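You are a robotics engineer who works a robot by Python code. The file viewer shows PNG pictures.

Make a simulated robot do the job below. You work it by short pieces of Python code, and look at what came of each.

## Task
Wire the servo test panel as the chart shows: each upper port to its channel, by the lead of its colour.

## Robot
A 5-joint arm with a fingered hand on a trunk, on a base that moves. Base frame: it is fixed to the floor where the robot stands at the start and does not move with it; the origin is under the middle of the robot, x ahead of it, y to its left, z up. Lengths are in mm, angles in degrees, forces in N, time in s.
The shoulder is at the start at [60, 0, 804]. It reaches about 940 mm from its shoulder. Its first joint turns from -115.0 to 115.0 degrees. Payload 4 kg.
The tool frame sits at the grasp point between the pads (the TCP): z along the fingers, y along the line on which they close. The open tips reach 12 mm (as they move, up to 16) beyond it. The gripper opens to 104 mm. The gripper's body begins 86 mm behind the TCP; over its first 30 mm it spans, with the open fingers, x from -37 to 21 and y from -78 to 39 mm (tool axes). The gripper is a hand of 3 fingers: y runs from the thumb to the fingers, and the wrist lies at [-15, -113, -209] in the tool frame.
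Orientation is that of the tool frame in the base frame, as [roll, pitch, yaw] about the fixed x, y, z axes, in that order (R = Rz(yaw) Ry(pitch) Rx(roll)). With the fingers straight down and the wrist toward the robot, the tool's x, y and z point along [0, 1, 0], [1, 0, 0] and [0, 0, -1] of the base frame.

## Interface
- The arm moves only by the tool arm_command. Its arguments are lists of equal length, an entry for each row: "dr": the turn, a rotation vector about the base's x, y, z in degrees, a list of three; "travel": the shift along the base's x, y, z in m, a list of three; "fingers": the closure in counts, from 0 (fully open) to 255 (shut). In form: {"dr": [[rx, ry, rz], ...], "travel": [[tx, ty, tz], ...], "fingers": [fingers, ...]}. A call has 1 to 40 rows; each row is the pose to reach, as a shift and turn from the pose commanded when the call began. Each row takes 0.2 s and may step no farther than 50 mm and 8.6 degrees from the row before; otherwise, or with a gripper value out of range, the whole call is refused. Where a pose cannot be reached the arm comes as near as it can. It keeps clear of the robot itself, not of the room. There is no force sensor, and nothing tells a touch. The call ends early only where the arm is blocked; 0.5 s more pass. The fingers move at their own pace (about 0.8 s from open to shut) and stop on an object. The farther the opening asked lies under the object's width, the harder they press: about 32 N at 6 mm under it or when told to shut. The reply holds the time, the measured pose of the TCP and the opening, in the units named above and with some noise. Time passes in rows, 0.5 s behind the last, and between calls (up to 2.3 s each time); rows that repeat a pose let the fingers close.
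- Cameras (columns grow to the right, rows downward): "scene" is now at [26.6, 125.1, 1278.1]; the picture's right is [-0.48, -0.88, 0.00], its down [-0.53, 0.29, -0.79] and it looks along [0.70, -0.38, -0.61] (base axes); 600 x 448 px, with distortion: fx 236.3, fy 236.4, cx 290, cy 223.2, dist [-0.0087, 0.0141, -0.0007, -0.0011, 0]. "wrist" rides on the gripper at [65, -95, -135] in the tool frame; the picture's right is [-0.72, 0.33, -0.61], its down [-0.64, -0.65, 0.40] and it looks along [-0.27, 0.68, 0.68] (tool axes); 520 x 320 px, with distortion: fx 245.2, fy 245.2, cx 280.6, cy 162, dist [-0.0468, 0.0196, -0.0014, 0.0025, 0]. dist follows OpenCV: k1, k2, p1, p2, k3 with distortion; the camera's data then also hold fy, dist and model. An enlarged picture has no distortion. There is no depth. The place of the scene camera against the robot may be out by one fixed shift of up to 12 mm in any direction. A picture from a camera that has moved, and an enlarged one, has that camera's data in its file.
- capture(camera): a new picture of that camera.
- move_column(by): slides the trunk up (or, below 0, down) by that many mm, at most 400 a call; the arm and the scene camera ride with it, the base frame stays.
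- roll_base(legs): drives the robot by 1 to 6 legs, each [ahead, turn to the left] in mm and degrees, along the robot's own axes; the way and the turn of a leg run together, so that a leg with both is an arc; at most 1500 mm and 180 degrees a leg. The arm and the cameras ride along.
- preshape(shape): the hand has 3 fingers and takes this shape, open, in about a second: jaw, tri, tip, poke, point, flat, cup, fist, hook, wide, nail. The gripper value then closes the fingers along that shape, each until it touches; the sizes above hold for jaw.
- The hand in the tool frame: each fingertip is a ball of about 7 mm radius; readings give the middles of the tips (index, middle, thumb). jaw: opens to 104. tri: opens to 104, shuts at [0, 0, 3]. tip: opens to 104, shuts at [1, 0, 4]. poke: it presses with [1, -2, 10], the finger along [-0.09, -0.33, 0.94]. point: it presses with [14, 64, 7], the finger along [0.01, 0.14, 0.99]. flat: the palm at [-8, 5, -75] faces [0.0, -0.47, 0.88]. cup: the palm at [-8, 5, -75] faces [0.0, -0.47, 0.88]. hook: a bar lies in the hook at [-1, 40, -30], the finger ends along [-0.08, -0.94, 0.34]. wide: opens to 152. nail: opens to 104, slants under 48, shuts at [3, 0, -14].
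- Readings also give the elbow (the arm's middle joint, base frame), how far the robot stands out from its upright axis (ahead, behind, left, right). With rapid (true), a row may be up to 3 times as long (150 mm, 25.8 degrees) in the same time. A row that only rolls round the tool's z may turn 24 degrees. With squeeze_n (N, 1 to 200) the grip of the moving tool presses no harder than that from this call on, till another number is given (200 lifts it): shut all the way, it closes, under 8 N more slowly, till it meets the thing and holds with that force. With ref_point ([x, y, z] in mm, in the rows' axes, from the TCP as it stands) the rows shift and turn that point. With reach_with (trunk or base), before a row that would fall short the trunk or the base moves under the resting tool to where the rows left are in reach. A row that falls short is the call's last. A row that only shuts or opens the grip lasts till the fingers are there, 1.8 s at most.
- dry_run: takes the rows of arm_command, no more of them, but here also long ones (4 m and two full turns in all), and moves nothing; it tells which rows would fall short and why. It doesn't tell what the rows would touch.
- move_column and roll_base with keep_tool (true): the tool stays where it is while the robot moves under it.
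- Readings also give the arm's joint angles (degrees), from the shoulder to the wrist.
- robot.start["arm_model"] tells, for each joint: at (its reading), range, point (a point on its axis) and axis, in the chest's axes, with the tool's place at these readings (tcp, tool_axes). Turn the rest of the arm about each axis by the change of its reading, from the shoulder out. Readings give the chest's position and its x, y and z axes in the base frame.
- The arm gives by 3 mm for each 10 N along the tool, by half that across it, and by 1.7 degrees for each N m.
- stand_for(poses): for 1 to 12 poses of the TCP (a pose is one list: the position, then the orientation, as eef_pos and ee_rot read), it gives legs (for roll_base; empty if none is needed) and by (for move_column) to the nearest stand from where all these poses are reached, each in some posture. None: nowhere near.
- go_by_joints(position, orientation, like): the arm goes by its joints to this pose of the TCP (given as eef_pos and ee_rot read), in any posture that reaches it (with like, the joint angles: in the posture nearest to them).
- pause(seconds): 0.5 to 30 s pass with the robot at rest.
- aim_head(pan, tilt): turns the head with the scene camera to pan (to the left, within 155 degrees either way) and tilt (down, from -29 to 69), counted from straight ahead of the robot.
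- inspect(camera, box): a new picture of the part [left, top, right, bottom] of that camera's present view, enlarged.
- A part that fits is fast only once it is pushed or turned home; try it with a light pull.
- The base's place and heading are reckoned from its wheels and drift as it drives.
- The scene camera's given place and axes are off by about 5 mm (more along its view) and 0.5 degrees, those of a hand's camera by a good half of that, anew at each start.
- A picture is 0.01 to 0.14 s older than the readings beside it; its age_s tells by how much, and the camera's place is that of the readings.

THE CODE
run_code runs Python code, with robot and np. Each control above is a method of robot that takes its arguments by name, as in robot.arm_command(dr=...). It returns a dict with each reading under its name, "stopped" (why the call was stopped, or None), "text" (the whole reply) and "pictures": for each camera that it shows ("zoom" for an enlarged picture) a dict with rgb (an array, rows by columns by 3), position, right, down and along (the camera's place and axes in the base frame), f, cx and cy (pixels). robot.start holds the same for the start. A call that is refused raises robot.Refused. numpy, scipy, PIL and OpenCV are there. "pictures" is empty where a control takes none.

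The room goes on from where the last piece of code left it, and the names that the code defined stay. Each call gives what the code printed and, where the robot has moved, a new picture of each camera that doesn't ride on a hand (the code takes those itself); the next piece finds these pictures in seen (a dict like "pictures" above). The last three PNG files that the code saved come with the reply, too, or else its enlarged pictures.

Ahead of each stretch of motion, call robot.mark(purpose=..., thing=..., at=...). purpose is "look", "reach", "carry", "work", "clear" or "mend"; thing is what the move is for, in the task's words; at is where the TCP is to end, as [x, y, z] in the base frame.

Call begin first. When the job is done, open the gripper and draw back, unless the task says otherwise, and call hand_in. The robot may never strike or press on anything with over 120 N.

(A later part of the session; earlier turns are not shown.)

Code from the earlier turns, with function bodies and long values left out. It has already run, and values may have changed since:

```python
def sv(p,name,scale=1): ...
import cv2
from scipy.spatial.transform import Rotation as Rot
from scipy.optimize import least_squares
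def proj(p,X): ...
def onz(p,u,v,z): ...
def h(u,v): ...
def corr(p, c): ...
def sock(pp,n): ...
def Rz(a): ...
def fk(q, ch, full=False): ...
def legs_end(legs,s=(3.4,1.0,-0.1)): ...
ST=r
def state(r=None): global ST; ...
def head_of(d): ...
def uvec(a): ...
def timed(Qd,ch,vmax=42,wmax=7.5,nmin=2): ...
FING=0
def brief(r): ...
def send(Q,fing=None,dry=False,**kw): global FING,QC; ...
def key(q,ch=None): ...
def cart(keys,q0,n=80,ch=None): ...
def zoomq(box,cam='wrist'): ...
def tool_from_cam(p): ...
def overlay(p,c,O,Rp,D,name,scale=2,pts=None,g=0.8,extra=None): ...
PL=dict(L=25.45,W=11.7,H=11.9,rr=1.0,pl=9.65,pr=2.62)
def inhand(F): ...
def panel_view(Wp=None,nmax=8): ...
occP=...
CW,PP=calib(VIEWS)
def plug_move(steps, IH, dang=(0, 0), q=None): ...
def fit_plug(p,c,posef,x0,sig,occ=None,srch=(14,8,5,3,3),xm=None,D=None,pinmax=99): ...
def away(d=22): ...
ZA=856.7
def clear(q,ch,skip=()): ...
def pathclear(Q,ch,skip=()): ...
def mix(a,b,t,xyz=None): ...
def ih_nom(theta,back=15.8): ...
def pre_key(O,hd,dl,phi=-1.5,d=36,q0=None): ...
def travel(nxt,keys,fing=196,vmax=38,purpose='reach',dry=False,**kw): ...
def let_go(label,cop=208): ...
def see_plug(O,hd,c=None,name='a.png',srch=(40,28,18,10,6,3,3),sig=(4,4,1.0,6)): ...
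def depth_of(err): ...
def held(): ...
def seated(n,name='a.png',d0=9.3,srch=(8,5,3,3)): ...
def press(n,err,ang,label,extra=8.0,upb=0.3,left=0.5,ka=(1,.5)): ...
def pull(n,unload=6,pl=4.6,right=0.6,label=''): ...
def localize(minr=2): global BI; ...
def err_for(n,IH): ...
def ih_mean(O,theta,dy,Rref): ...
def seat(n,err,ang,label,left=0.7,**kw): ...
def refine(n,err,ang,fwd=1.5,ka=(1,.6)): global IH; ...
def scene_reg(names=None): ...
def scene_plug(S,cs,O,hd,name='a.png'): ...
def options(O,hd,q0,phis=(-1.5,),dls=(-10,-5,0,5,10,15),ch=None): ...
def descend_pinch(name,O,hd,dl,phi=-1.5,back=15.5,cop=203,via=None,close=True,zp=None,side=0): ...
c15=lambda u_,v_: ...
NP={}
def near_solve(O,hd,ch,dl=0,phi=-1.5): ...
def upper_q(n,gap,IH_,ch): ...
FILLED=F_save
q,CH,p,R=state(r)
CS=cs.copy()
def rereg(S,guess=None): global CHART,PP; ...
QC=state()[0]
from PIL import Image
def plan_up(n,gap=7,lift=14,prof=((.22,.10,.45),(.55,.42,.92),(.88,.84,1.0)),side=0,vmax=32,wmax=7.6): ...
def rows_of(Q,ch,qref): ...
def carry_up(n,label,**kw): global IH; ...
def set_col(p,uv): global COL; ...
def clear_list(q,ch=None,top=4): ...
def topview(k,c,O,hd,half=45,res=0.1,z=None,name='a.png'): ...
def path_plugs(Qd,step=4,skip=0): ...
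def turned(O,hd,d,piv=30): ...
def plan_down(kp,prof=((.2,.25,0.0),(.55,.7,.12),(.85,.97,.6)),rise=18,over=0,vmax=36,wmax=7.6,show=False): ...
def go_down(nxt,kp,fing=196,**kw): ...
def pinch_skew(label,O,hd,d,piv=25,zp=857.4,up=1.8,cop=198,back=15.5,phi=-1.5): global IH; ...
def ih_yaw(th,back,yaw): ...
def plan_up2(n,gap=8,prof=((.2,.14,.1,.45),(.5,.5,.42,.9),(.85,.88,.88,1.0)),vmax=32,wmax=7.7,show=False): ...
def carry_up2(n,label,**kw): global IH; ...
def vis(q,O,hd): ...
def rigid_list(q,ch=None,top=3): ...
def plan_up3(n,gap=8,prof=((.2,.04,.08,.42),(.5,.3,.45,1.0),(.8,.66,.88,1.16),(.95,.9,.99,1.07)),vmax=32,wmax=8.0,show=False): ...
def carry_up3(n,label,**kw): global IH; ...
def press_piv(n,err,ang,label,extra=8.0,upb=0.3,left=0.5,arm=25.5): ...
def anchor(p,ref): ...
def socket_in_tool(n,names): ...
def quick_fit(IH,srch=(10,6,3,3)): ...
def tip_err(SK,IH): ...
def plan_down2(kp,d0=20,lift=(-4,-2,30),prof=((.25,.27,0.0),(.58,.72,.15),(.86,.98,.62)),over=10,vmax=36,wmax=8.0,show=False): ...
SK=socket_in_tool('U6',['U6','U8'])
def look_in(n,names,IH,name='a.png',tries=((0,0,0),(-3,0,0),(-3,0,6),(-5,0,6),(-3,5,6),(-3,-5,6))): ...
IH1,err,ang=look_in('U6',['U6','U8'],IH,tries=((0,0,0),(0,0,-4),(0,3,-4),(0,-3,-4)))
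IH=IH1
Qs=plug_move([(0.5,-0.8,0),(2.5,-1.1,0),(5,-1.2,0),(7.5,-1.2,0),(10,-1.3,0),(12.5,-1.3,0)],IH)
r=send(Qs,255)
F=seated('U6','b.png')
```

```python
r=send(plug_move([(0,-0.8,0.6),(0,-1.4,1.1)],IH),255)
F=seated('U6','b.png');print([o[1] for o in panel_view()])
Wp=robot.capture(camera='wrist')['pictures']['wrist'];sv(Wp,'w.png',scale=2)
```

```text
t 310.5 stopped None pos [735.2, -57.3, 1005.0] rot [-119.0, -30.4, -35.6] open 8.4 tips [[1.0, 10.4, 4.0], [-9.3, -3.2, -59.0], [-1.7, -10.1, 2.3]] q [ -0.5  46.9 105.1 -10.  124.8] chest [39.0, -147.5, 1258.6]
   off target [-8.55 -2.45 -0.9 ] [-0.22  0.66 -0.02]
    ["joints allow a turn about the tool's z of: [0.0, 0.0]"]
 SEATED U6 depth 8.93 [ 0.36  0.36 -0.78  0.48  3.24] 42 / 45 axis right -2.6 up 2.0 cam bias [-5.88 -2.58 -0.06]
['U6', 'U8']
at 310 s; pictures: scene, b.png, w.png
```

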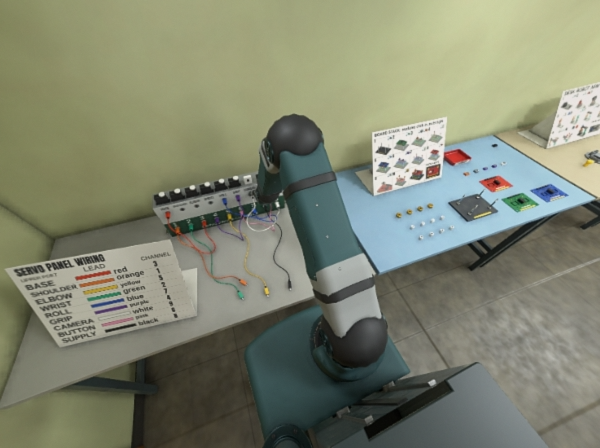

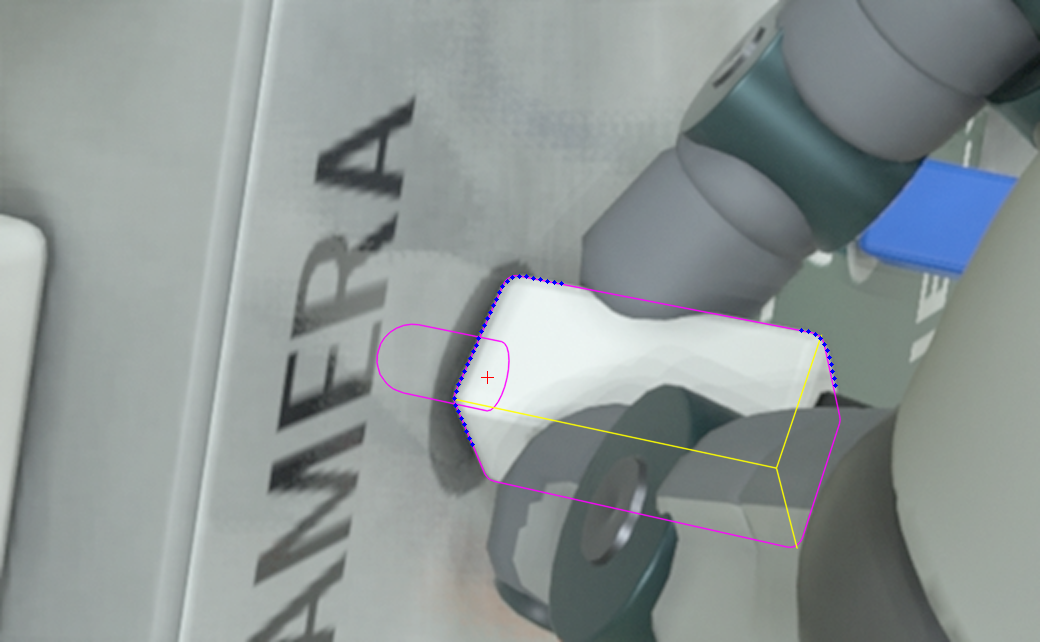

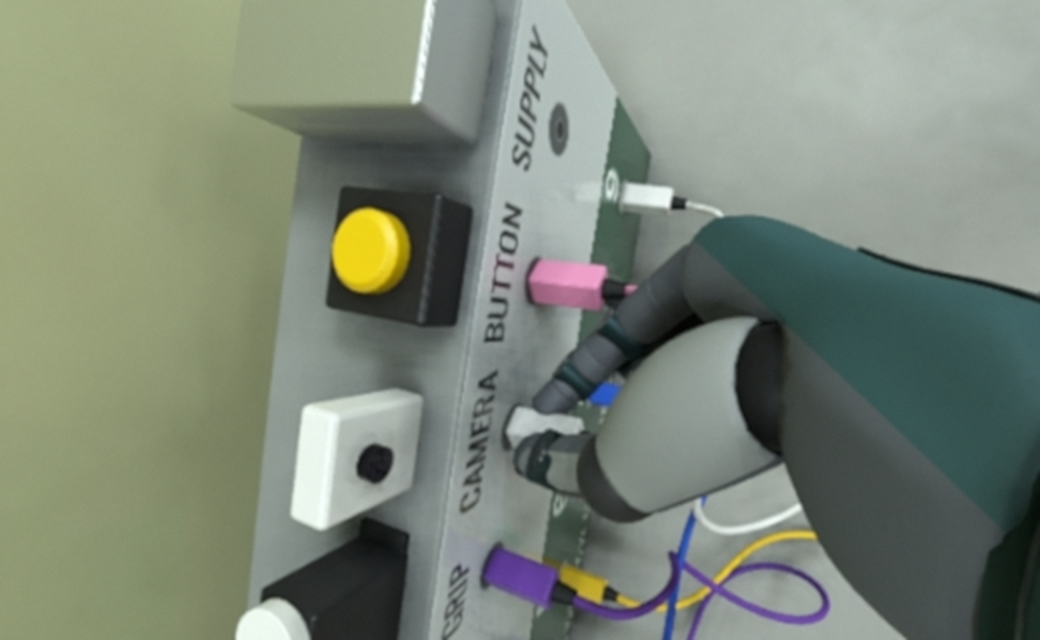

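```python
robot.mark(purpose='work',thing='white plug in CAMERA port (light pull)',at=(fk(QC,CH)[0]+[-12,0,0]).round().tolist())
send(plug_move([(-4,1.2,-.5),(-7.8,2.2,-.8)],IH),255)
send(plug_move([(-2.3,0,0),(-4.6,0,0)],IH),255,squeeze_n=4)
F=seated('U6','b.png');sv(F['pic'],'c.png',scale=2)
```

```text
t 311.0 stopped None pos [736.1, -56.9, 1004.2] rot [-118.6, -30.7, -35.9] open 8.4 tips [[1.0, 10.4, 4.0], [-9.3, -3.2, -59.0], [-1.5, -9.7, 2.1]] q [ -0.5  46.5 106.  -11.  124.7] chest [40.2, -147.3, 1259.5]
   off target [ 0.05  0.45 -0.91] [ 0.01  0.23 -0.11]
    ["joints allow a turn about the tool's z of: [0.0, 0.0]"]
t 311.9 stopped None pos [734.0, -56.8, 1005.1] rot [-118.5, -31.0, -35.9] open 6.0 tips [[0.9, 12.1, 3.5], [-9.3, -3.2, -59.0], [0.0, -10.6, 3.1]] q [ -0.6  46.2 106.7 -11.7 124.7] chest [40.7, -145.7, 1258.9]
   off target [ 2.55  0.74 -0.01] [-0.12 -0.06 -0.06]
    ["joints allow a turn about the tool's z of: [0.0, 0.0]"]
 SEATED U6 depth 9.10 [ 0.09  0.41  1.32  0.15 -0.98] 55 / 56 axis right 0.6 up -0.8 cam bias [1.67 1.66 0.13]
at 312 s; pictures: scene, b.png, c.png
```

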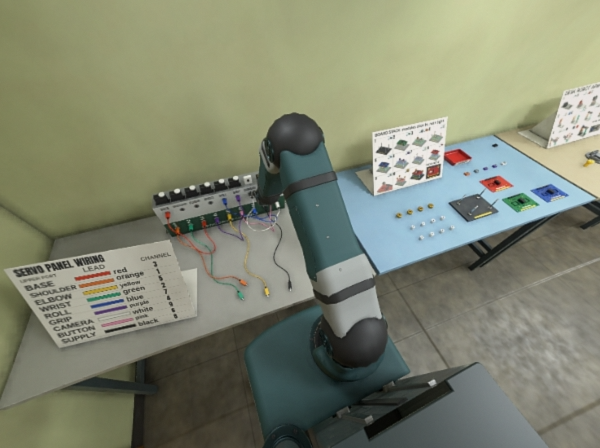

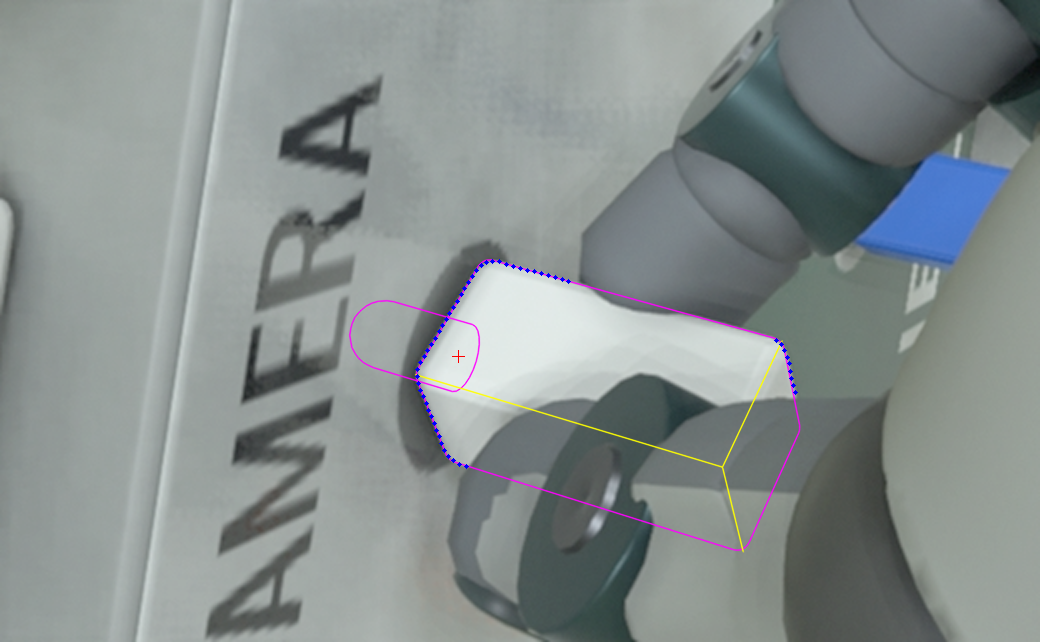

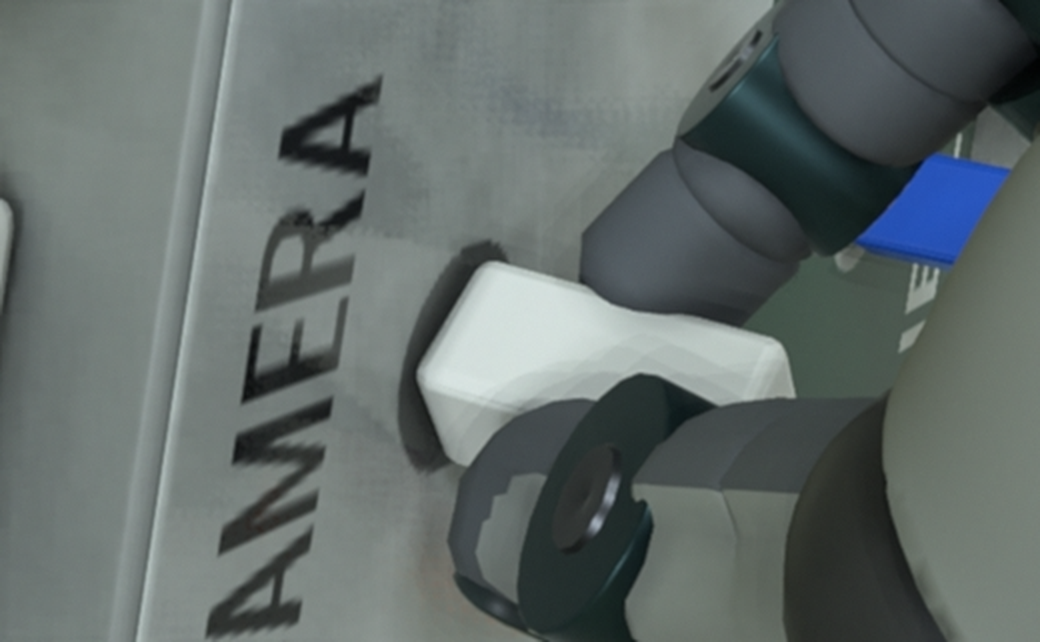

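```python
FILLED.add('U6');COL=None
S,cs=scene_reg()
z=zoomq((210,215,320,310),'scene');sv(z,'c.png',scale=2)
```

```text
scene reg ['U1', 'U2', 'U3'] [-0.02 -0.03  0.   -0.   -0.    0.01]
at 312 s; pictures: c.png
```

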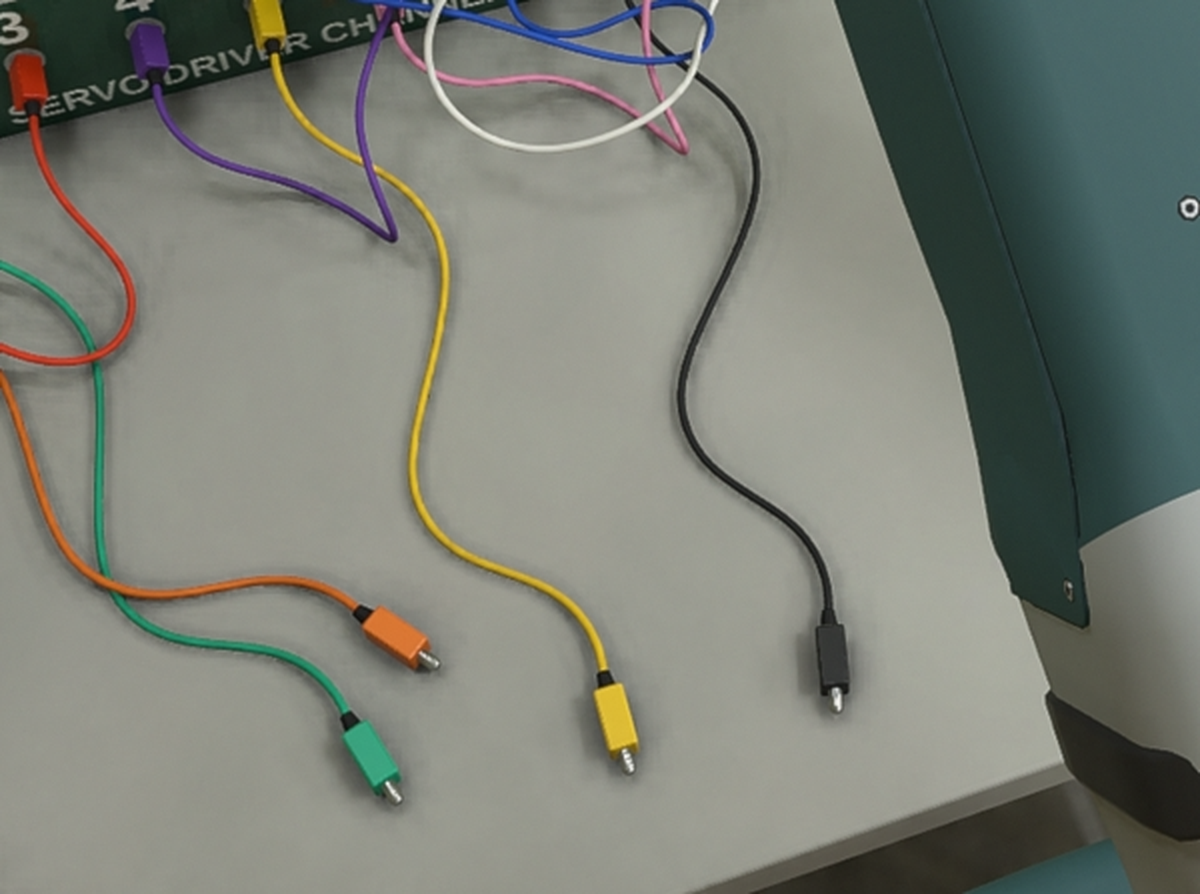

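```python
zc=corr(z,cs)
for n,(t_,b_) in dict(orange=((438,666),(358,610)),green=((401,802),(346,713)),yellow=((630,772),(603,673)),black=((837,712),(828,610))).items():
    Pt=onz(zc,*h(*t_),ZA);Pb=onz(zc,*h(*b_),ZA);hd=head_of(Pt-Pb);O=Pt-9.65*uvec(hd)
    F=scene_plug(S,cs,O,hd,name=None);NP[n]=(F['O'],F['x'][3]);print(n,O,hd)
TG=dict(orange='U1',yellow='U2',green='U3',black='U8')
print(ST['robot x, y, heading'],CH)
for ch in ([120,190,1259,0],[140,190,1259,0],[140,215,1259,0],[150,225,1259,0],[130,170,1259,10]):
    print(ch)
    for n in ('orange','yellow','green','black'):
        O,hd=NP[n];out=[]
        for dl in (-5,0,5,10):
            q,th=near_solve(O,hd,ch,dl)
            out.append('%d:%s'%(dl,'-' if th is None else '%.0f(q1 %.0f q3 %.0f ch %.0f)'%(th,q[0],q[2],clear(q,ch)['chart'][0])))
        print('  ',n,' '.join(out))
```

```text
scene plug [ 427.65   47.45  856.7  -142.41] [0.4  0.27 0.1  1.26] 21 31
orange [427.74  47.34 856.7 ] -141.17007687355917
 scene plug [ 382.64   69.72  856.7  -161.44] [0.52 0.29 0.1  1.08] 24 32
green [379.15  68.4  856.7 ] -160.79031666555557
 scene plug [ 368.83  -21.95  856.7  -178.84] [0.58 0.25 0.1  1.08] 24 32
yellow [365.45 -21.79 856.7 ] -179.01976107955943
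 scene plug [ 365.81 -108.27  856.7   168.17] [0.52 0.28 0.1  0.99] 26 31
black [ 364.9  -108.03  856.7 ] 167.84014308920334
[34.5, -150.1, 5.0] [39.6, -147.8, 1258.8, np.float64(5.220882927303405)]
[120, 190, 1259, 0]
   orange -5:37(q1 20 q3 94 ch 123) 0:30(q1 20 q3 99 ch 119) 5:23(q1 20 q3 103 ch 117) 10:18(q1 21 q3 106 ch 118)
   yellow -5:- 0:69(q1 38 q3 66 ch 204) 5:52(q1 38 q3 81 ch 209) 10:41(q1 38 q3 90 ch 205)
   green -5:- 0:81(q1 19 q3 68 ch 105) 5:58(q1 18 q3 88 ch 103) 10:46(q1 19 q3 98 ch 97)
   black -5:- 0:- 5:55(q1 50 q3 57 ch 247) 10:44(q1 50 q3 70 ch 261)
[140, 190, 1259, 0]
   orange -5:35(q1 21 q3 99 ch 123) 0:28(q1 21 q3 104 ch 119) 5:22(q1 22 q3 108 ch 118) 10:16(q1 23 q3 110 ch 120)
   yellow -5:84(q1 41 q3 54 ch 186) 0:59(q1 41 q3 79 ch 216) 5:46(q1 41 q3 89 ch 209) 10:37(q1 41 q3 97 ch 205)
   green -5:- 0:71(q1 20 q3 81 ch 112) 5:54(q1 20 q3 95 ch 103) 10:42(q1 20 q3 104 ch 97)
   black -5:- 0:63(q1 52 q3 51 ch 234) 5:49(q1 52 q3 68 ch 249) 10:39(q1 53 q3 78 ch 258)
[140, 215, 1259, 0]
   orange -5:28(q1 26 q3 101 ch 123) 0:22(q1 27 q3 105 ch 121) 5:16(q1 27 q3 108 ch 122) 10:11(q1 28 q3 110 ch 124)
   yellow -5:63(q1 44 q3 69 ch 205) 0:49(q1 44 q3 82 ch 214) 5:39(q1 45 q3 91 ch 208) 10:31(q1 45 q3 96 ch 206)
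   green -5:68(q1 26 q3 80 ch 117) 0:52(q1 26 q3 94 ch 107) 5:41(q1 26 q3 102 ch 103) 10:33(q1 26 q3 107 ch 98)
   black -5:- 0:56(q1 55 q3 52 ch 230) 5:44(q1 55 q3 66 ch 244) 10:35(q1 55 q3 75 ch 252)
[150, 225, 1259, 0]
   orange -5:25(q1 29 q3 104 ch 124) 0:19(q1 30 q3 107 ch 122) 5:14(q1 31 q3 109 ch 124) 10:9(q1 31 q3 111 ch 127)
   yellow -5:55(q1 47 q3 77 ch 212) 0:43(q1 47 q3 87 ch 213) 5:35(q1 47 q3 93 ch 209) 10:28(q1 48 q3 98 ch 207)
   green -5:57(q1 29 q3 90 ch 113) 0:44(q1 29 q3 100 ch 106) 5:36(q1 30 q3 106 ch 102) 10:28(q1 30 q3 111 ch 99)
   black -5:- 0:50(q1 57 q3 58 ch 230) 5:40(q1 57 q3 69 ch 240) 10:32(q1 57 q3 76 ch 247)
[130, 170, 1259, 10]
   orange -5:39(q1 28 q3 95 ch 123) 0:31(q1 29 q3 101 ch 118) 5:25(q1 29 q3 105 ch 116) 10:19(q1 30 q3 108 ch 117)
   yellow -5:- 0:70(q1 48 q3 68 ch 205) 5:53(q1 48 q3 84 ch 210) 10:42(q1 48 q3 93 ch 205)
   green -5:- 0:- 5:63(q1 27 q3 86 ch 104) 10:49(q1 27 q3 98 ch 98)
   black -5:- 0:- 5:55(q1 60 q3 62 ch 251) 10:43(q1 60 q3 74 ch 262)
at 312 s; pictures: 1089_zoom.png, 1090_zoom.png, 1091_zoom.png
```

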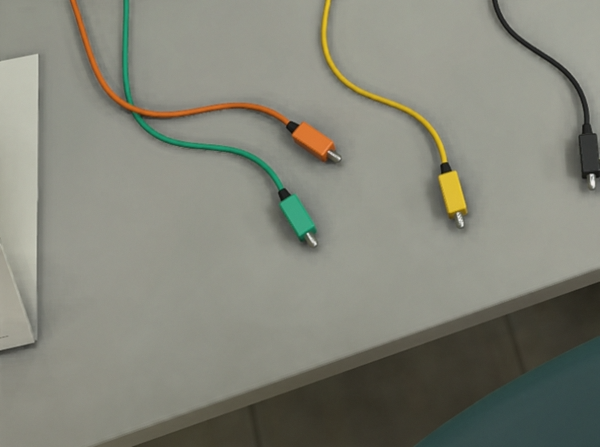

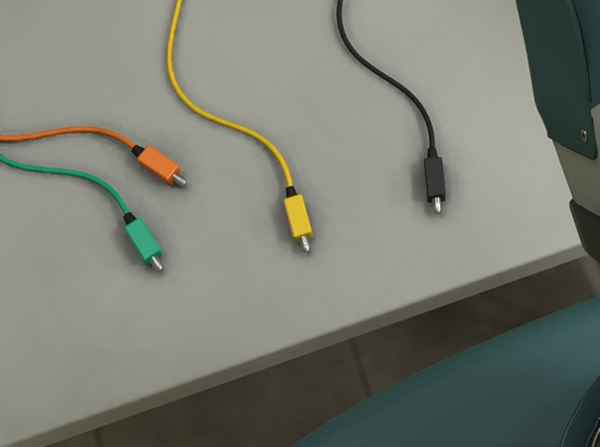

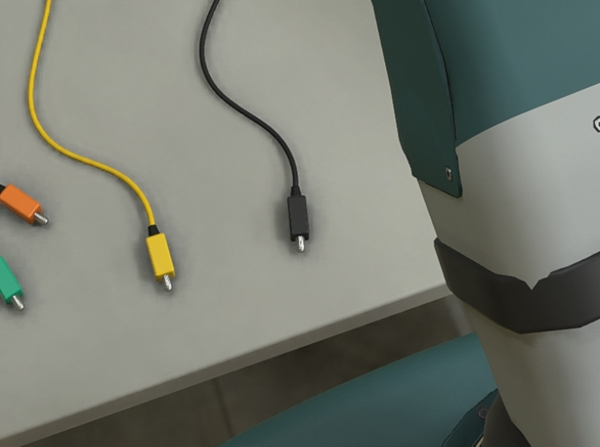

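```python
chA=[140,212,1259,0]
F0=set(FILLED)
for n,un,ths in (('orange','U1',(22,26)),('yellow','U2',(38,44)),('green','U3',(46,52,56)),('black','U8',(40,46,52))):
    for th in ths:
        IH_=ih_nom(th,15.5);qu,e=upper_q(un,-11.4,IH_,chA);A=fk(qu,chA)[1]@IH_[1];q2=upper_q(un,20,IH_,chA)[0]
        print(n,th,qu,round(e,2),'roll %.0f'%np.degrees(np.arctan2(A[2,1],A[2,2])),rigid_list(qu,chA,top=2),clear(q2,chA)['chart'])
    FILLED.add(un)
FILLED.clear();FILLED.update(F0)
s0=tuple(ST['robot x, y, heading']);off=Rz(-s0[2])@np.r_[CH[0]-s0[0],CH[1]-s0[1],0];print(off)
goal=np.array([140-off[0],212-off[1],-0.2])
def mk(x): return [[x[0],x[1]],[x[2],0],[x[0],-x[1]-s0[2]+goal[2]]]
sol=least_squares(lambda x:np.array(legs_end(mk([50,x[0],x[1]]),s0))[:2]-goal[:2],[70,280]);legs=mk([50,*sol.x]);print(legs,legs_end(legs,s0))
qd=np.array([42,6,116,62,-20.]);print(fk(qd,CH)[0],key(qd))
cur=s0;worst=999
for L,a in legs:
    for t in np.linspace(0,1,7)[1:]:
        e_=legs_end([[L*t,a*t]],cur);ch=[*(np.array(e_[:2])+(Rz(e_[2])@off)[:2]),CH[2],e_[2]];c_=clear(qd,ch);worst=min(worst,c_['chart'][0])
    cur=legs_end([[L,a]],cur);print(np.round(cur),c_,worst)
```

```text
orange 22 [  3.04  35.67 114.75  12.1   98.04] 0.0 roll 37 [(33.5, 'tipT', 'U0'), (40.4, 'ipT', 'U0')] (91.2, 'wrist')
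orange 26 [  2.93  35.2  117.39   6.83 100.75] 0.0 roll 38 [(33.6, 'tipT', 'U0'), (40.2, 'ipT', 'U0')] (80.7, 'wrist')
yellow 38 [  8.75  35.62 122.99  -8.67 102.44] 0.0 roll 37 [(33.3, 'tipT', 'U1'), (38.1, 'ipT', 'U1')] (75.6, 'wrist')
yellow 44 [  8.54  36.4  125.72 -16.51 107.07] 0.0 roll 39 [(33.5, 'tipT', 'U1'), (37.8, 'ipT', 'U1')] (60.5, 'wrist')
green 46 [ 14.49  37.55 124.62 -19.05 101.23] 0.0 roll 35 [(2.7, 'pip', 'U4'), (6.0, 'prox', 'U4')] (89.0, 'fore')
green 52 [ 14.29  38.93 126.75 -26.73 106.02] 0.0 roll 37 [(4.4, 'pip', 'U4'), (7.6, 'prox', 'U4')] (75.5, 'fore')
green 56 [ 14.12  40.07 127.86 -31.58 109.54] 0.0 roll 38 [(6.2, 'pip', 'U4'), (9.3, 'prox', 'U4')] (67.7, 'fore')
black 40 [ 38.21  48.17  99.44 -10.1   67.56] 0.0 roll 14 [(26.2, 'ipT', 'U7'), (29.5, 'tipT', 'U7')] (271.8, 'fore')
black 46 [ 38.2   48.97 103.17 -21.23  69.39] 0.0 roll 10 [(24.0, 'ipT', 'U7'), (29.0, 'tipT', 'U7')] (255.6, 'fore')
black 52 [ 38.18  50.74 105.85 -32.45  70.91] 0.0 roll 7 [(21.9, 'ipT', 'U7'), (28.6, 'tipT', 'U7')] (240.5, 'fore')
[5.28 1.85 0.  ]
[[50, np.float64(78.65034386796457)], [np.float64(299.44608678116106), 0], [50, np.float64(-83.85034386796457)]] (np.float64(134.7189488314125), np.float64(210.15324648240204), np.float64(-0.20000000000000284))
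[ 371.81 -343.38 1204.09] [ 369.78 -342.18 1201.45  184.    -20.  ]
[  68. -118.   84.] {'chart': (175.7, 'mcp'), 'panel': (395.3, 'palm'), 'table': (336.8, 'tipI'), 'plugs': (395.7, 'mcp')} 153.1
[101. 180.  84.] {'chart': (166.7, 'mcp'), 'panel': (420.0, 'midF'), 'table': (336.8, 'tipI'), 'plugs': (433.0, 'midF')} 153.1
[135. 210.  -0.] {'chart': (254.3, 'tipI'), 'panel': (271.1, 'mcp'), 'table': (336.8, 'tipI'), 'plugs': (290.1, 'prox')} 77.3
at 312 s; pictures: none, as the robot has not moved
```

```python
kd=key(qd);k1=away(16);k2=mix(k1,kd,.02,k1[:3]+[-6,0,30])
Qd=cart([key(QC),k1,k2,mix(k2,kd,.3,k2[:3]+(kd[:3]-k2[:3])*[.25,.2,.45]),kd],QC,300)
i1=int(np.argmin([np.linalg.norm(key(q)[:3]-k1[:3]) for q in Qd[:60]]));i2=int(np.argmin([np.linalg.norm(key(q)[:3]-k2[:3]) for q in Qd[:80]]))
Q=np.vstack([Qd[[i1//2,i1,(i1+i2)//2,i2]],timed(Qd[i2:],CH,vmax=38,wmax=7.8)[1:]]);print(len(Q),pathclear(Qd[::3],CH),path_plugs(Qd,skip=i2))
let_go('white plug in CAMERA port')
robot.mark(purpose='clear',thing='white plug in CAMERA port',at=kd[:3].round().tolist())
r=send(Q,[FING]*4+[196]*(len(Q)-4))
z=zoomq((150,150,330,300),'scene');sv(z,'c.png',scale=2)
```

```text
21 {'chart': (288.9, 'fore'), 'panel': (10.7, 'tipI'), 'table': (136.5, 'pip'), 'plugs': (-4.2, 'tipI')} (24.9, 'tipI', 'U6', 20)
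t 313.1 stopped None pos [732.0, -56.3, 1006.3] rot [-118.4, -31.0, -35.6] open 21.2 tips [[0.1, 17.5, 4.2], [-9.2, -4.6, -47.5], [0.0, -18.6, 2.9]] q [ -0.6  46.1 106.9 -11.8 124.6] chest [39.9, -146.2, 1258.9]
   off target [0.55 1.24 1.19] [-0.05 -0.11  0.29]
    ["joints allow a turn about the tool's z of: [0.0, 0.0]"]
t 317.8 stopped None pos [373.5, -341.3, 1206.0] rot [-139.4, -1.3, 72.9] open 22.1 tips [[0.1, 17.5, 4.2], [-9.4, -3.2, -46.8], [-0.5, -21.1, 2.9]] q [ 41.9   5.8 116.2  62.  -19.7] chest [40.1, -146.6, 1258.9]
   off target [1.69 2.08 1.91] [-0.11 -0.13 -0.27]
    ["joints allow a turn about the tool's z of: [0.0, 0.0]"]
at 318 s; pictures: scene, c.png
```

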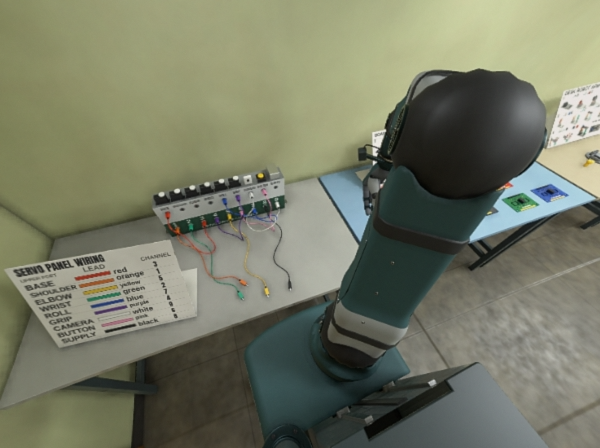

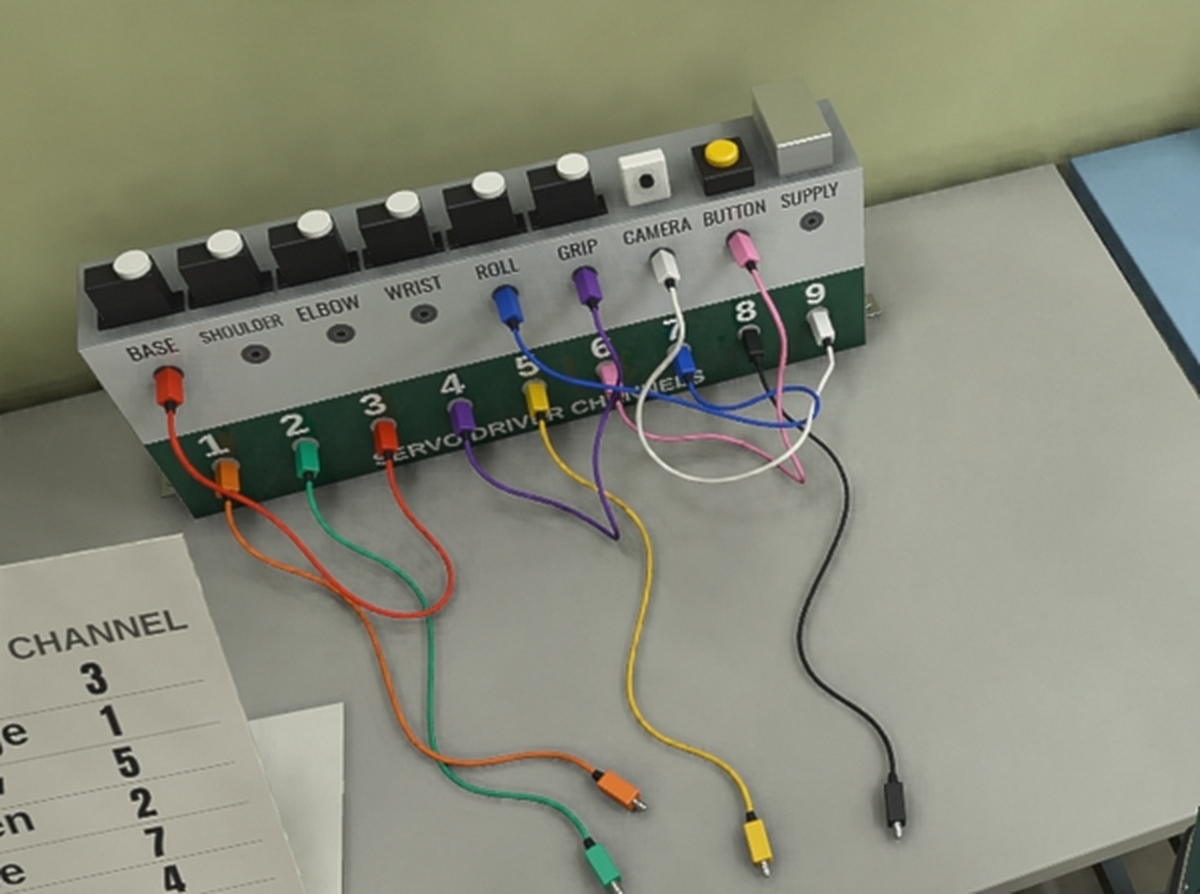

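```python
robot.mark(purpose='reach',thing='orange lead, loose plug',at=[440,57,890])
r=robot.roll_base(legs=[[float(a),float(b)] for a,b in legs]);state(r);brief(r);print(r['stopped'],r['robot x, y, heading'])
QC,CH=state()[:2];print(QC,CH)
S=robot.capture(camera='scene')['pictures']['scene'];Sc=corr(S,CS)
im=cv2.resize(S['rgb'],None,fx=2,fy=2,interpolation=cv2.INTER_CUBIC)
for n in ('U1','U2','U3','U8'):
    u_,v_=proj(Sc,sock(PP,n))[0];cv2.drawMarker(im,(int(2*u_+.5),int(2*v_+.5)),(255,0,0),cv2.MARKER_CROSS,6,1)
Image.fromarray(im).save('s.png')
```

```text
t 326.8 stopped None pos [443.8, -18.8, 1203.6] rot [-139.4, -1.3, 66.5] open 22.1 tips [[0.1, 17.5, 4.2], [-9.4, -3.2, -46.8], [-0.5, -21.1, 2.9]] q [ 41.9   5.8 116.1  62.  -19.7] chest [137.0, 212.2, 1259.5]
None [138.0, 213.8, -1.1]
[ 41.9   5.8 116.1  62.  -19.7] [137.0, 212.2, 1259.5, np.float64(-1.2433719114913253)]
at 327 s; pictures: scene, s.png
```

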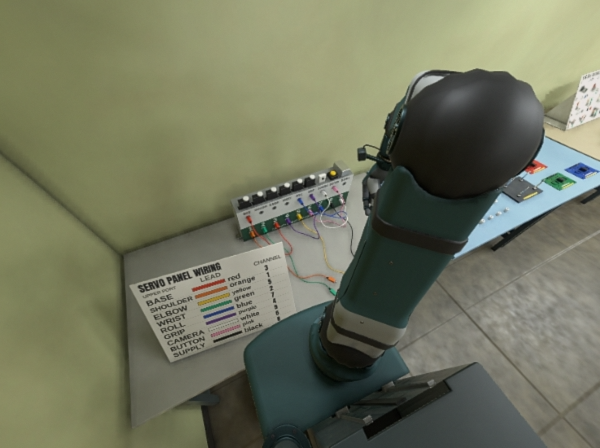

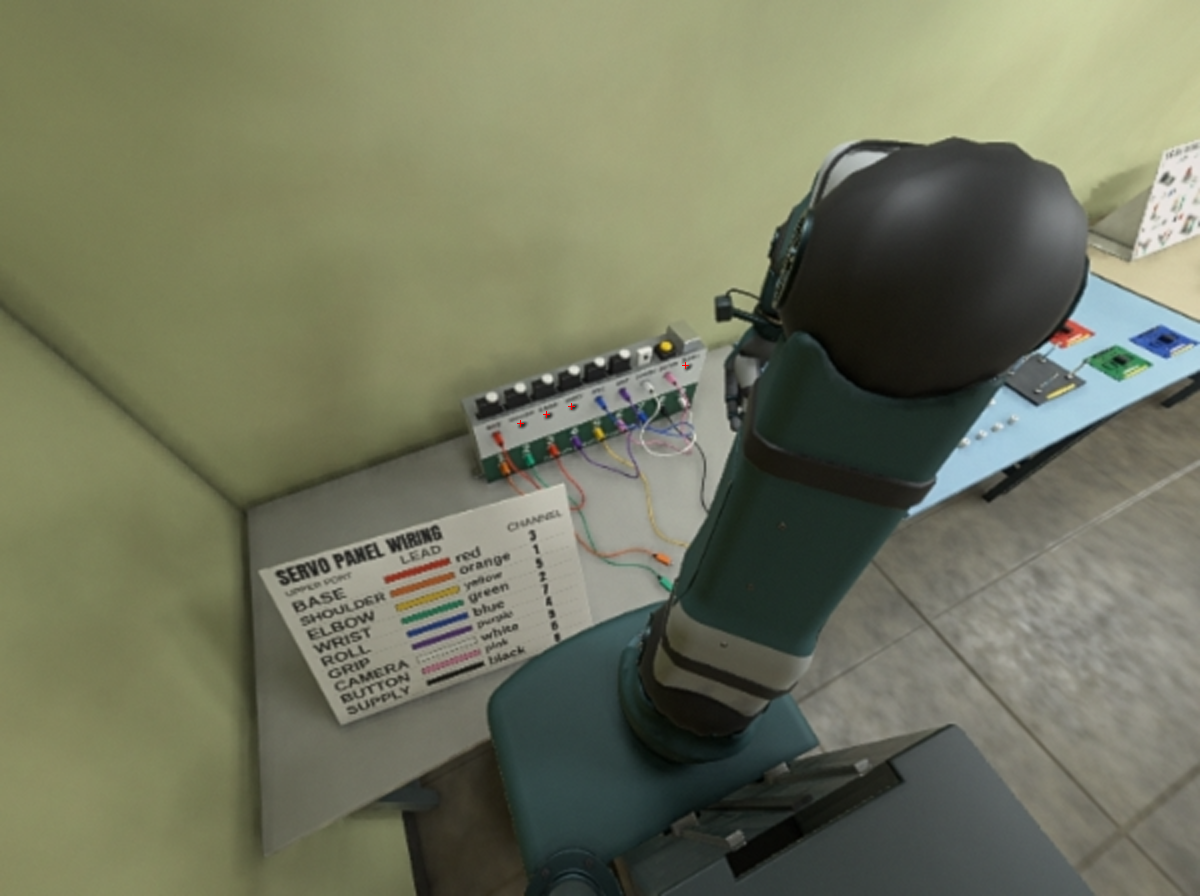

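```python
BI=np.array([0.5,0.8,0.4]);old=rereg(S);print(PP)
S,cs=scene_reg()
for n in ('orange','green','yellow','black'):
    O,hd=NP[n];O2=Rz(PP[3]-old[3])@(O-old[:3])+PP[:3];O2[2]=ZA;NP[n]=(O2,hd+PP[3]-old[3])
F=scene_plug(S,cs,*NP['orange'],name='a.png');print(NP['orange'])
O,hd=F['O'],F['x'][3];O=O+[-1,-.5,-1]
for dl in (-4,0,4):
    q,th=near_solve(O,hd,CH,dl);print(dl,th,q,clear(q,CH),clear_list(q,top=1))
q,th=near_solve(O,hd,CH,0);kp=pre_key(O,hd,0,q0=q,d=34)
Qd=travel('orange lead, loose plug',[kp],196,dry=True)
```

```text
['U1', 'U2'] [-5.28 -3.61  0.   -0.09  0.    0.  ] 0.006703437201963425
['U1', 'U2', 'U3', 'U8'] [-6.   -3.59  0.   -0.32  0.    0.  ] 0.11993398999135252
[742.42  52.59 900.14   2.    54.97  99.97]
 scene reg ['U1', 'U2', 'U3', 'U8'] [-0.08  0.04  0.07  0.    0.   -0.  ]
 scene plug [ 421.39   46.53  856.7  -142.69] [0.27 0.26 0.1  1.06] 31 33
(array([421.6 ,  45.65, 856.7 ]), np.float64(-142.72975876584275))
-4 27.267239258243812 [  24.89   64.12  102.77   59.18 -140.5 ] {'chart': (121.6, 'palm'), 'panel': (109.9, 'fore'), 'table': (0.9, 'tipT'), 'plugs': (78.2, 'fore')} [(55.1, 'fore', 'U5')]
0 22.37293099234759 [  25.34   62.19  105.67   55.88 -146.6 ] {'chart': (120.2, 'palm'), 'panel': (120.2, 'fore'), 'table': (1.0, 'tipT'), 'plugs': (90.8, 'fore')} [(68.5, 'fore', 'U5')]
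4 17.909724013464057 [  25.87   60.67  108.     53.27 -152.6 ] {'chart': (120.4, 'palm'), 'panel': (129.6, 'fore'), 'table': (1.1, 'tipT'), 'plugs': (101.6, 'fore')} [(79.6, 'fore', 'U4')]
22 rows {'chart': (127.3, 'palm'), 'panel': (119.4, 'fore'), 'table': (34.3, 'tipT'), 'plugs': (99.2, 'fore')} later (96.2, 'fore')
at 327 s; pictures: a.png
```

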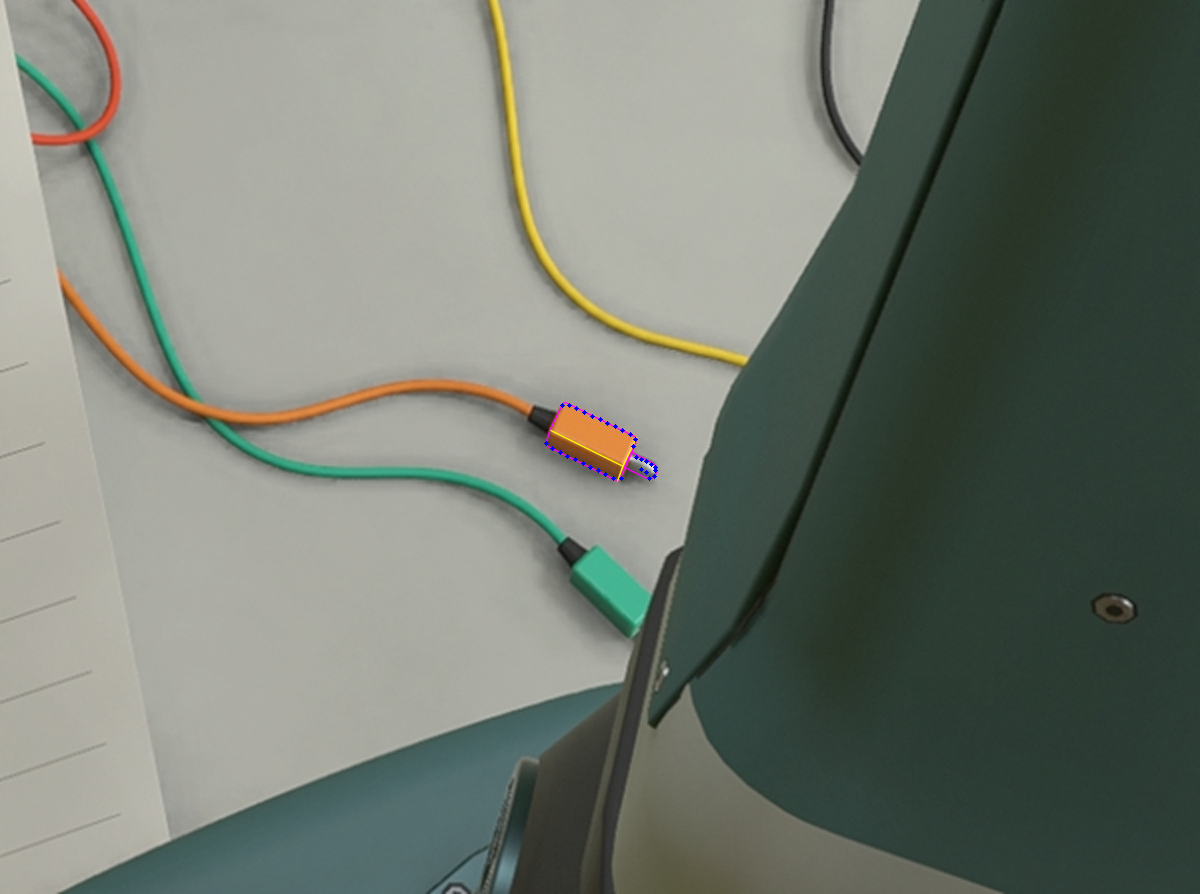

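```python
r=travel('orange lead, loose plug',[kp],196)
F=see_plug(O,hd)
for i in range(2): F=see_plug(F['O'],F['x'][3])
Wp=robot.capture(camera='wrist')['pictures']['wrist'];sv(Wp,'w.png',scale=2)
options(F['O'],F['x'][3],QC,dls=(-4,-2,0,2))
```

```text
22 rows {'chart': (127.3, 'palm'), 'panel': (119.4, 'fore'), 'table': (34.3, 'tipT'), 'plugs': (99.2, 'fore')} later (96.2, 'fore')
t 331.6 stopped None pos [442.9, 40.4, 888.9] rot [178.2, -22.2, -143.7] open 22.1 tips [[0.1, 17.5, 4.2], [-9.4, -3.2, -46.8], [-0.5, -21.1, 2.9]] q [  27.3   58.6  105.1   60.2 -146.9] chest [137.2, 212.0, 1259.5]
   off target [ 0.25 -0.87 -1.56] [0.1  0.15 0.01]
    ["joints allow a turn about the tool's z of: [0.0, 0.0]"]
 no rings; BI [ 0.18  0.22 -0.05]
 plug [ 420.69   46.42  855.5  -141.34] [0.16 0.22 0.42 0.13] 117 / 133 moved [0.29 0.4 ]
 no rings; BI [ 0.02 -0.08 -0.28]
 plug [ 420.54   46.11  855.33 -141.38] [0.16 0.21 0.41 0.13] 117 / 134 moved [-0.14 -0.32]
 no rings; BI [-0.06 -0.22 -0.39]
 plug [ 420.47   45.94  855.24 -141.37] [0.16 0.22 0.42 0.13] 117 / 133 moved [-0.07 -0.17]
 phi -1.5 -4:26 -2:23 0:21 2:19
at 332 s; pictures: scene, a.png, w.png
```

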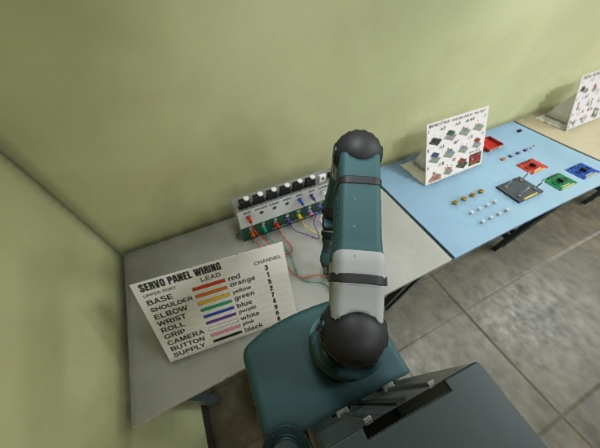

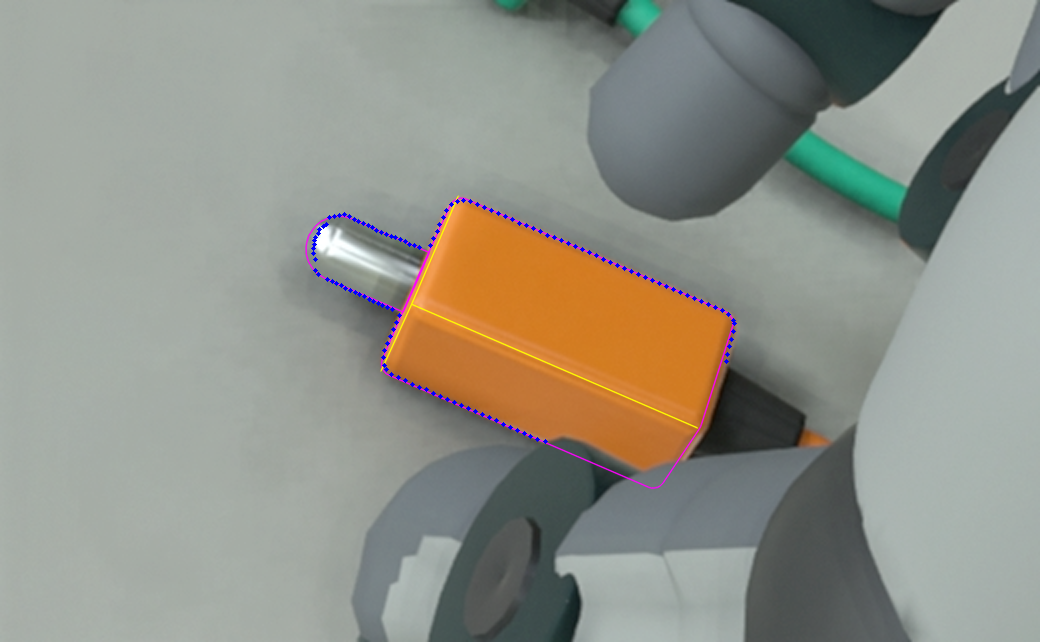

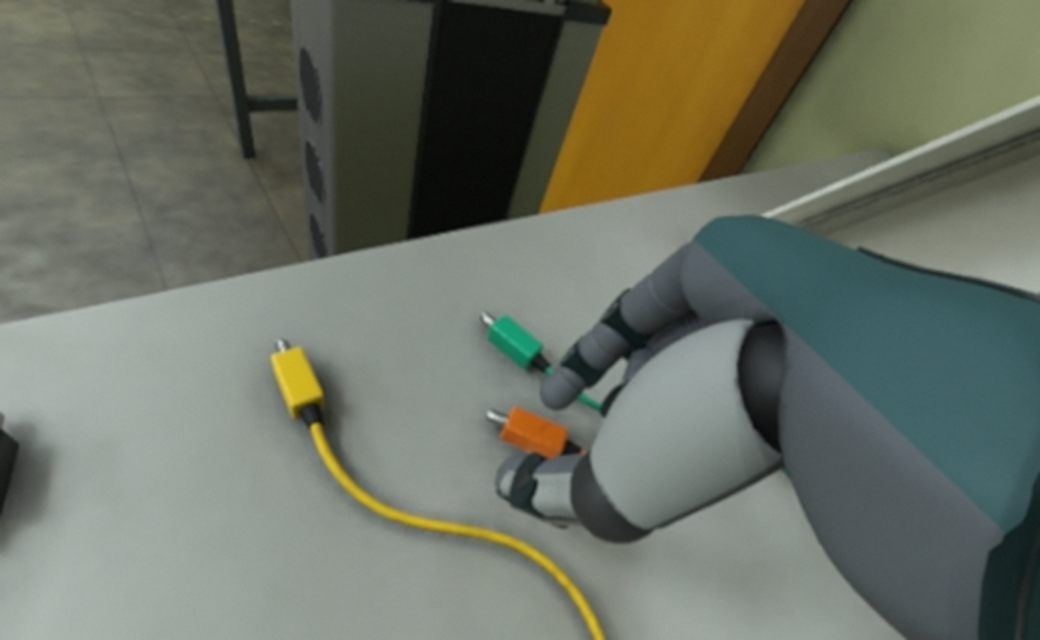

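```python
set_col(F['pic'],h(570,300))
F2=pinch_skew('orange lead, loose plug',F['O'],F['x'][3],-1.0,piv=15.5,zp=856.7,up=0.3,cop=202,back=15.5)
PR=((.2,.1,.03,.42),(.5,.42,.3,1.0),(.8,.75,.78,1.1),(.95,.93,.97,1.04))
Qd,Q,pcl=plan_up3('U1',gap=18,prof=PR,show=True)
```

```text
colour [34.1  58.06]
theta 22.1 {'chart': (119.2, 'palm'), 'panel': (117.9, 'fore'), 'table': (3.2, 'tipT'), 'plugs': (92.4, 'fore')} (69.2, 'fore', 'U4', 48)
t 334.2 stopped None pos [433.5, 57.2, 861.4] rot [178.8, -22.1, -142.0] open 16.5 tips [[0.3, 10.7, 3.1], [-8.3, -3.6, -58.2], [2.4, -13.2, 1.8]] q [  25.2   61.9  106.1   55.3 -146.7] chest [136.9, 212.0, 1259.6]
   off target [-0.59  0.34  1.65] [-0.32 -0.22 -0.08]
    ["joints allow a turn about the tool's z of: [0.0, 0.0]"]
 fit d [ 0.96  0.84  1.13 -3.1   1.37 -1.51] sd [0.04 0.25 0.41 0.87 0.96 0.6 ] 96 / 106 | in hand O [14.91 -0.43 11.24] axis [0.92 0.03 0.4 ] theta 23.4 tips [[-16.3, -11.6, 1.0], [-15.6, 12.1, 4.3]]
held True
32 rows {'chart': (86.4, 'wrist'), 'panel': (37.8, 'tipI'), 'table': (-0.6, 'tipT'), 'plugs': (39.7, 'tipT')} (41.4, 'tipT', 'U0', 196) [  2.39  32.55 122.85   5.04  97.35]
[  25.31   60.76  106.7    56.15 -146.98] [434.  57. 870.] [ 580.   20. 1055.] (118.1, 'palm') (121.3, 'fore') [(74.0, 'fore', 'U4')]
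[  23.     54.71  110.24   53.44 -126.72] [444.  59. 902.] [ 586.   36. 1093.] (105.7, 'palm') (120.1, 'fore') [(90.1, 'wrist', 'U4')]
[  21.37   51.88  111.12   49.09 -102.4 ] [458.  61. 916.] [ 593.   46. 1112.] (111.2, 'palm') (114.8, 'fore') [(88.9, 'wrist', 'U4')]
[ 19.89  47.02 111.74  47.04 -78.09] [479.  68. 944.] [ 605.   53. 1147.] (123.7, 'palm') (114.5, 'fore') [(95.6, 'palm', 'U4')]
[ 17.83  41.48 111.65  46.24 -53.22] [509.  83. 979.] [ 619.   65. 1190.] (100.5, 'cam') (116.2, 'wrist') [(79.3, 'palm', 'U4')]
[ 16.02  37.31 111.58  44.09 -28.5 ] [ 540.  100. 1002.] [ 627.   77. 1223.] (99.2, 'cam') (92.9, 'palm') [(69.1, 'mcp', 'U4')]
[ 14.14  34.35 113.12  39.09  -3.66] [ 569.  122. 1010.] [ 626.   93. 1240.] (115.4, 'cam') (77.6, 'palm') [(64.7, 'mcp', 'U4')]
[ 11.2   31.29 116.11  32.47  22.18] [ 598.  150. 1016.] [ 618.  118. 1252.] (111.3, 'palm') (70.6, 'palm') [(74.1, 'mcp', 'U4')]
[  8.02  29.29 119.45  24.39  48.24] [ 628.  177. 1018.] [ 606.  144. 1254.] (104.2, 'palm') (65.4, 'mcp') [(84.7, 'mcp', 'U4')]
[  4.73  29.68 122.22  14.48  74.36] [ 659.  201. 1013.] [ 595.  169. 1241.] (97.3, 'wrist') (61.1, 'mcp') [(58.0, 'tipT', 'U0')]
[  2.54  32.22 122.89   5.78  95.57] [ 688.  212. 1004.] [ 592.  185. 1221.] (86.6, 'wrist') (38.6, 'tipI') [(40.1, 'tipT', 'U0')]
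[  2.39  32.55 122.85   5.04  97.35] [ 691.  213. 1003.] [ 592.  186. 1219.] (86.1, 'wrist') (36.0, 'tipI') [(39.0, 'tipT', 'U0')]
at 334 s; pictures: scene, a.png
```

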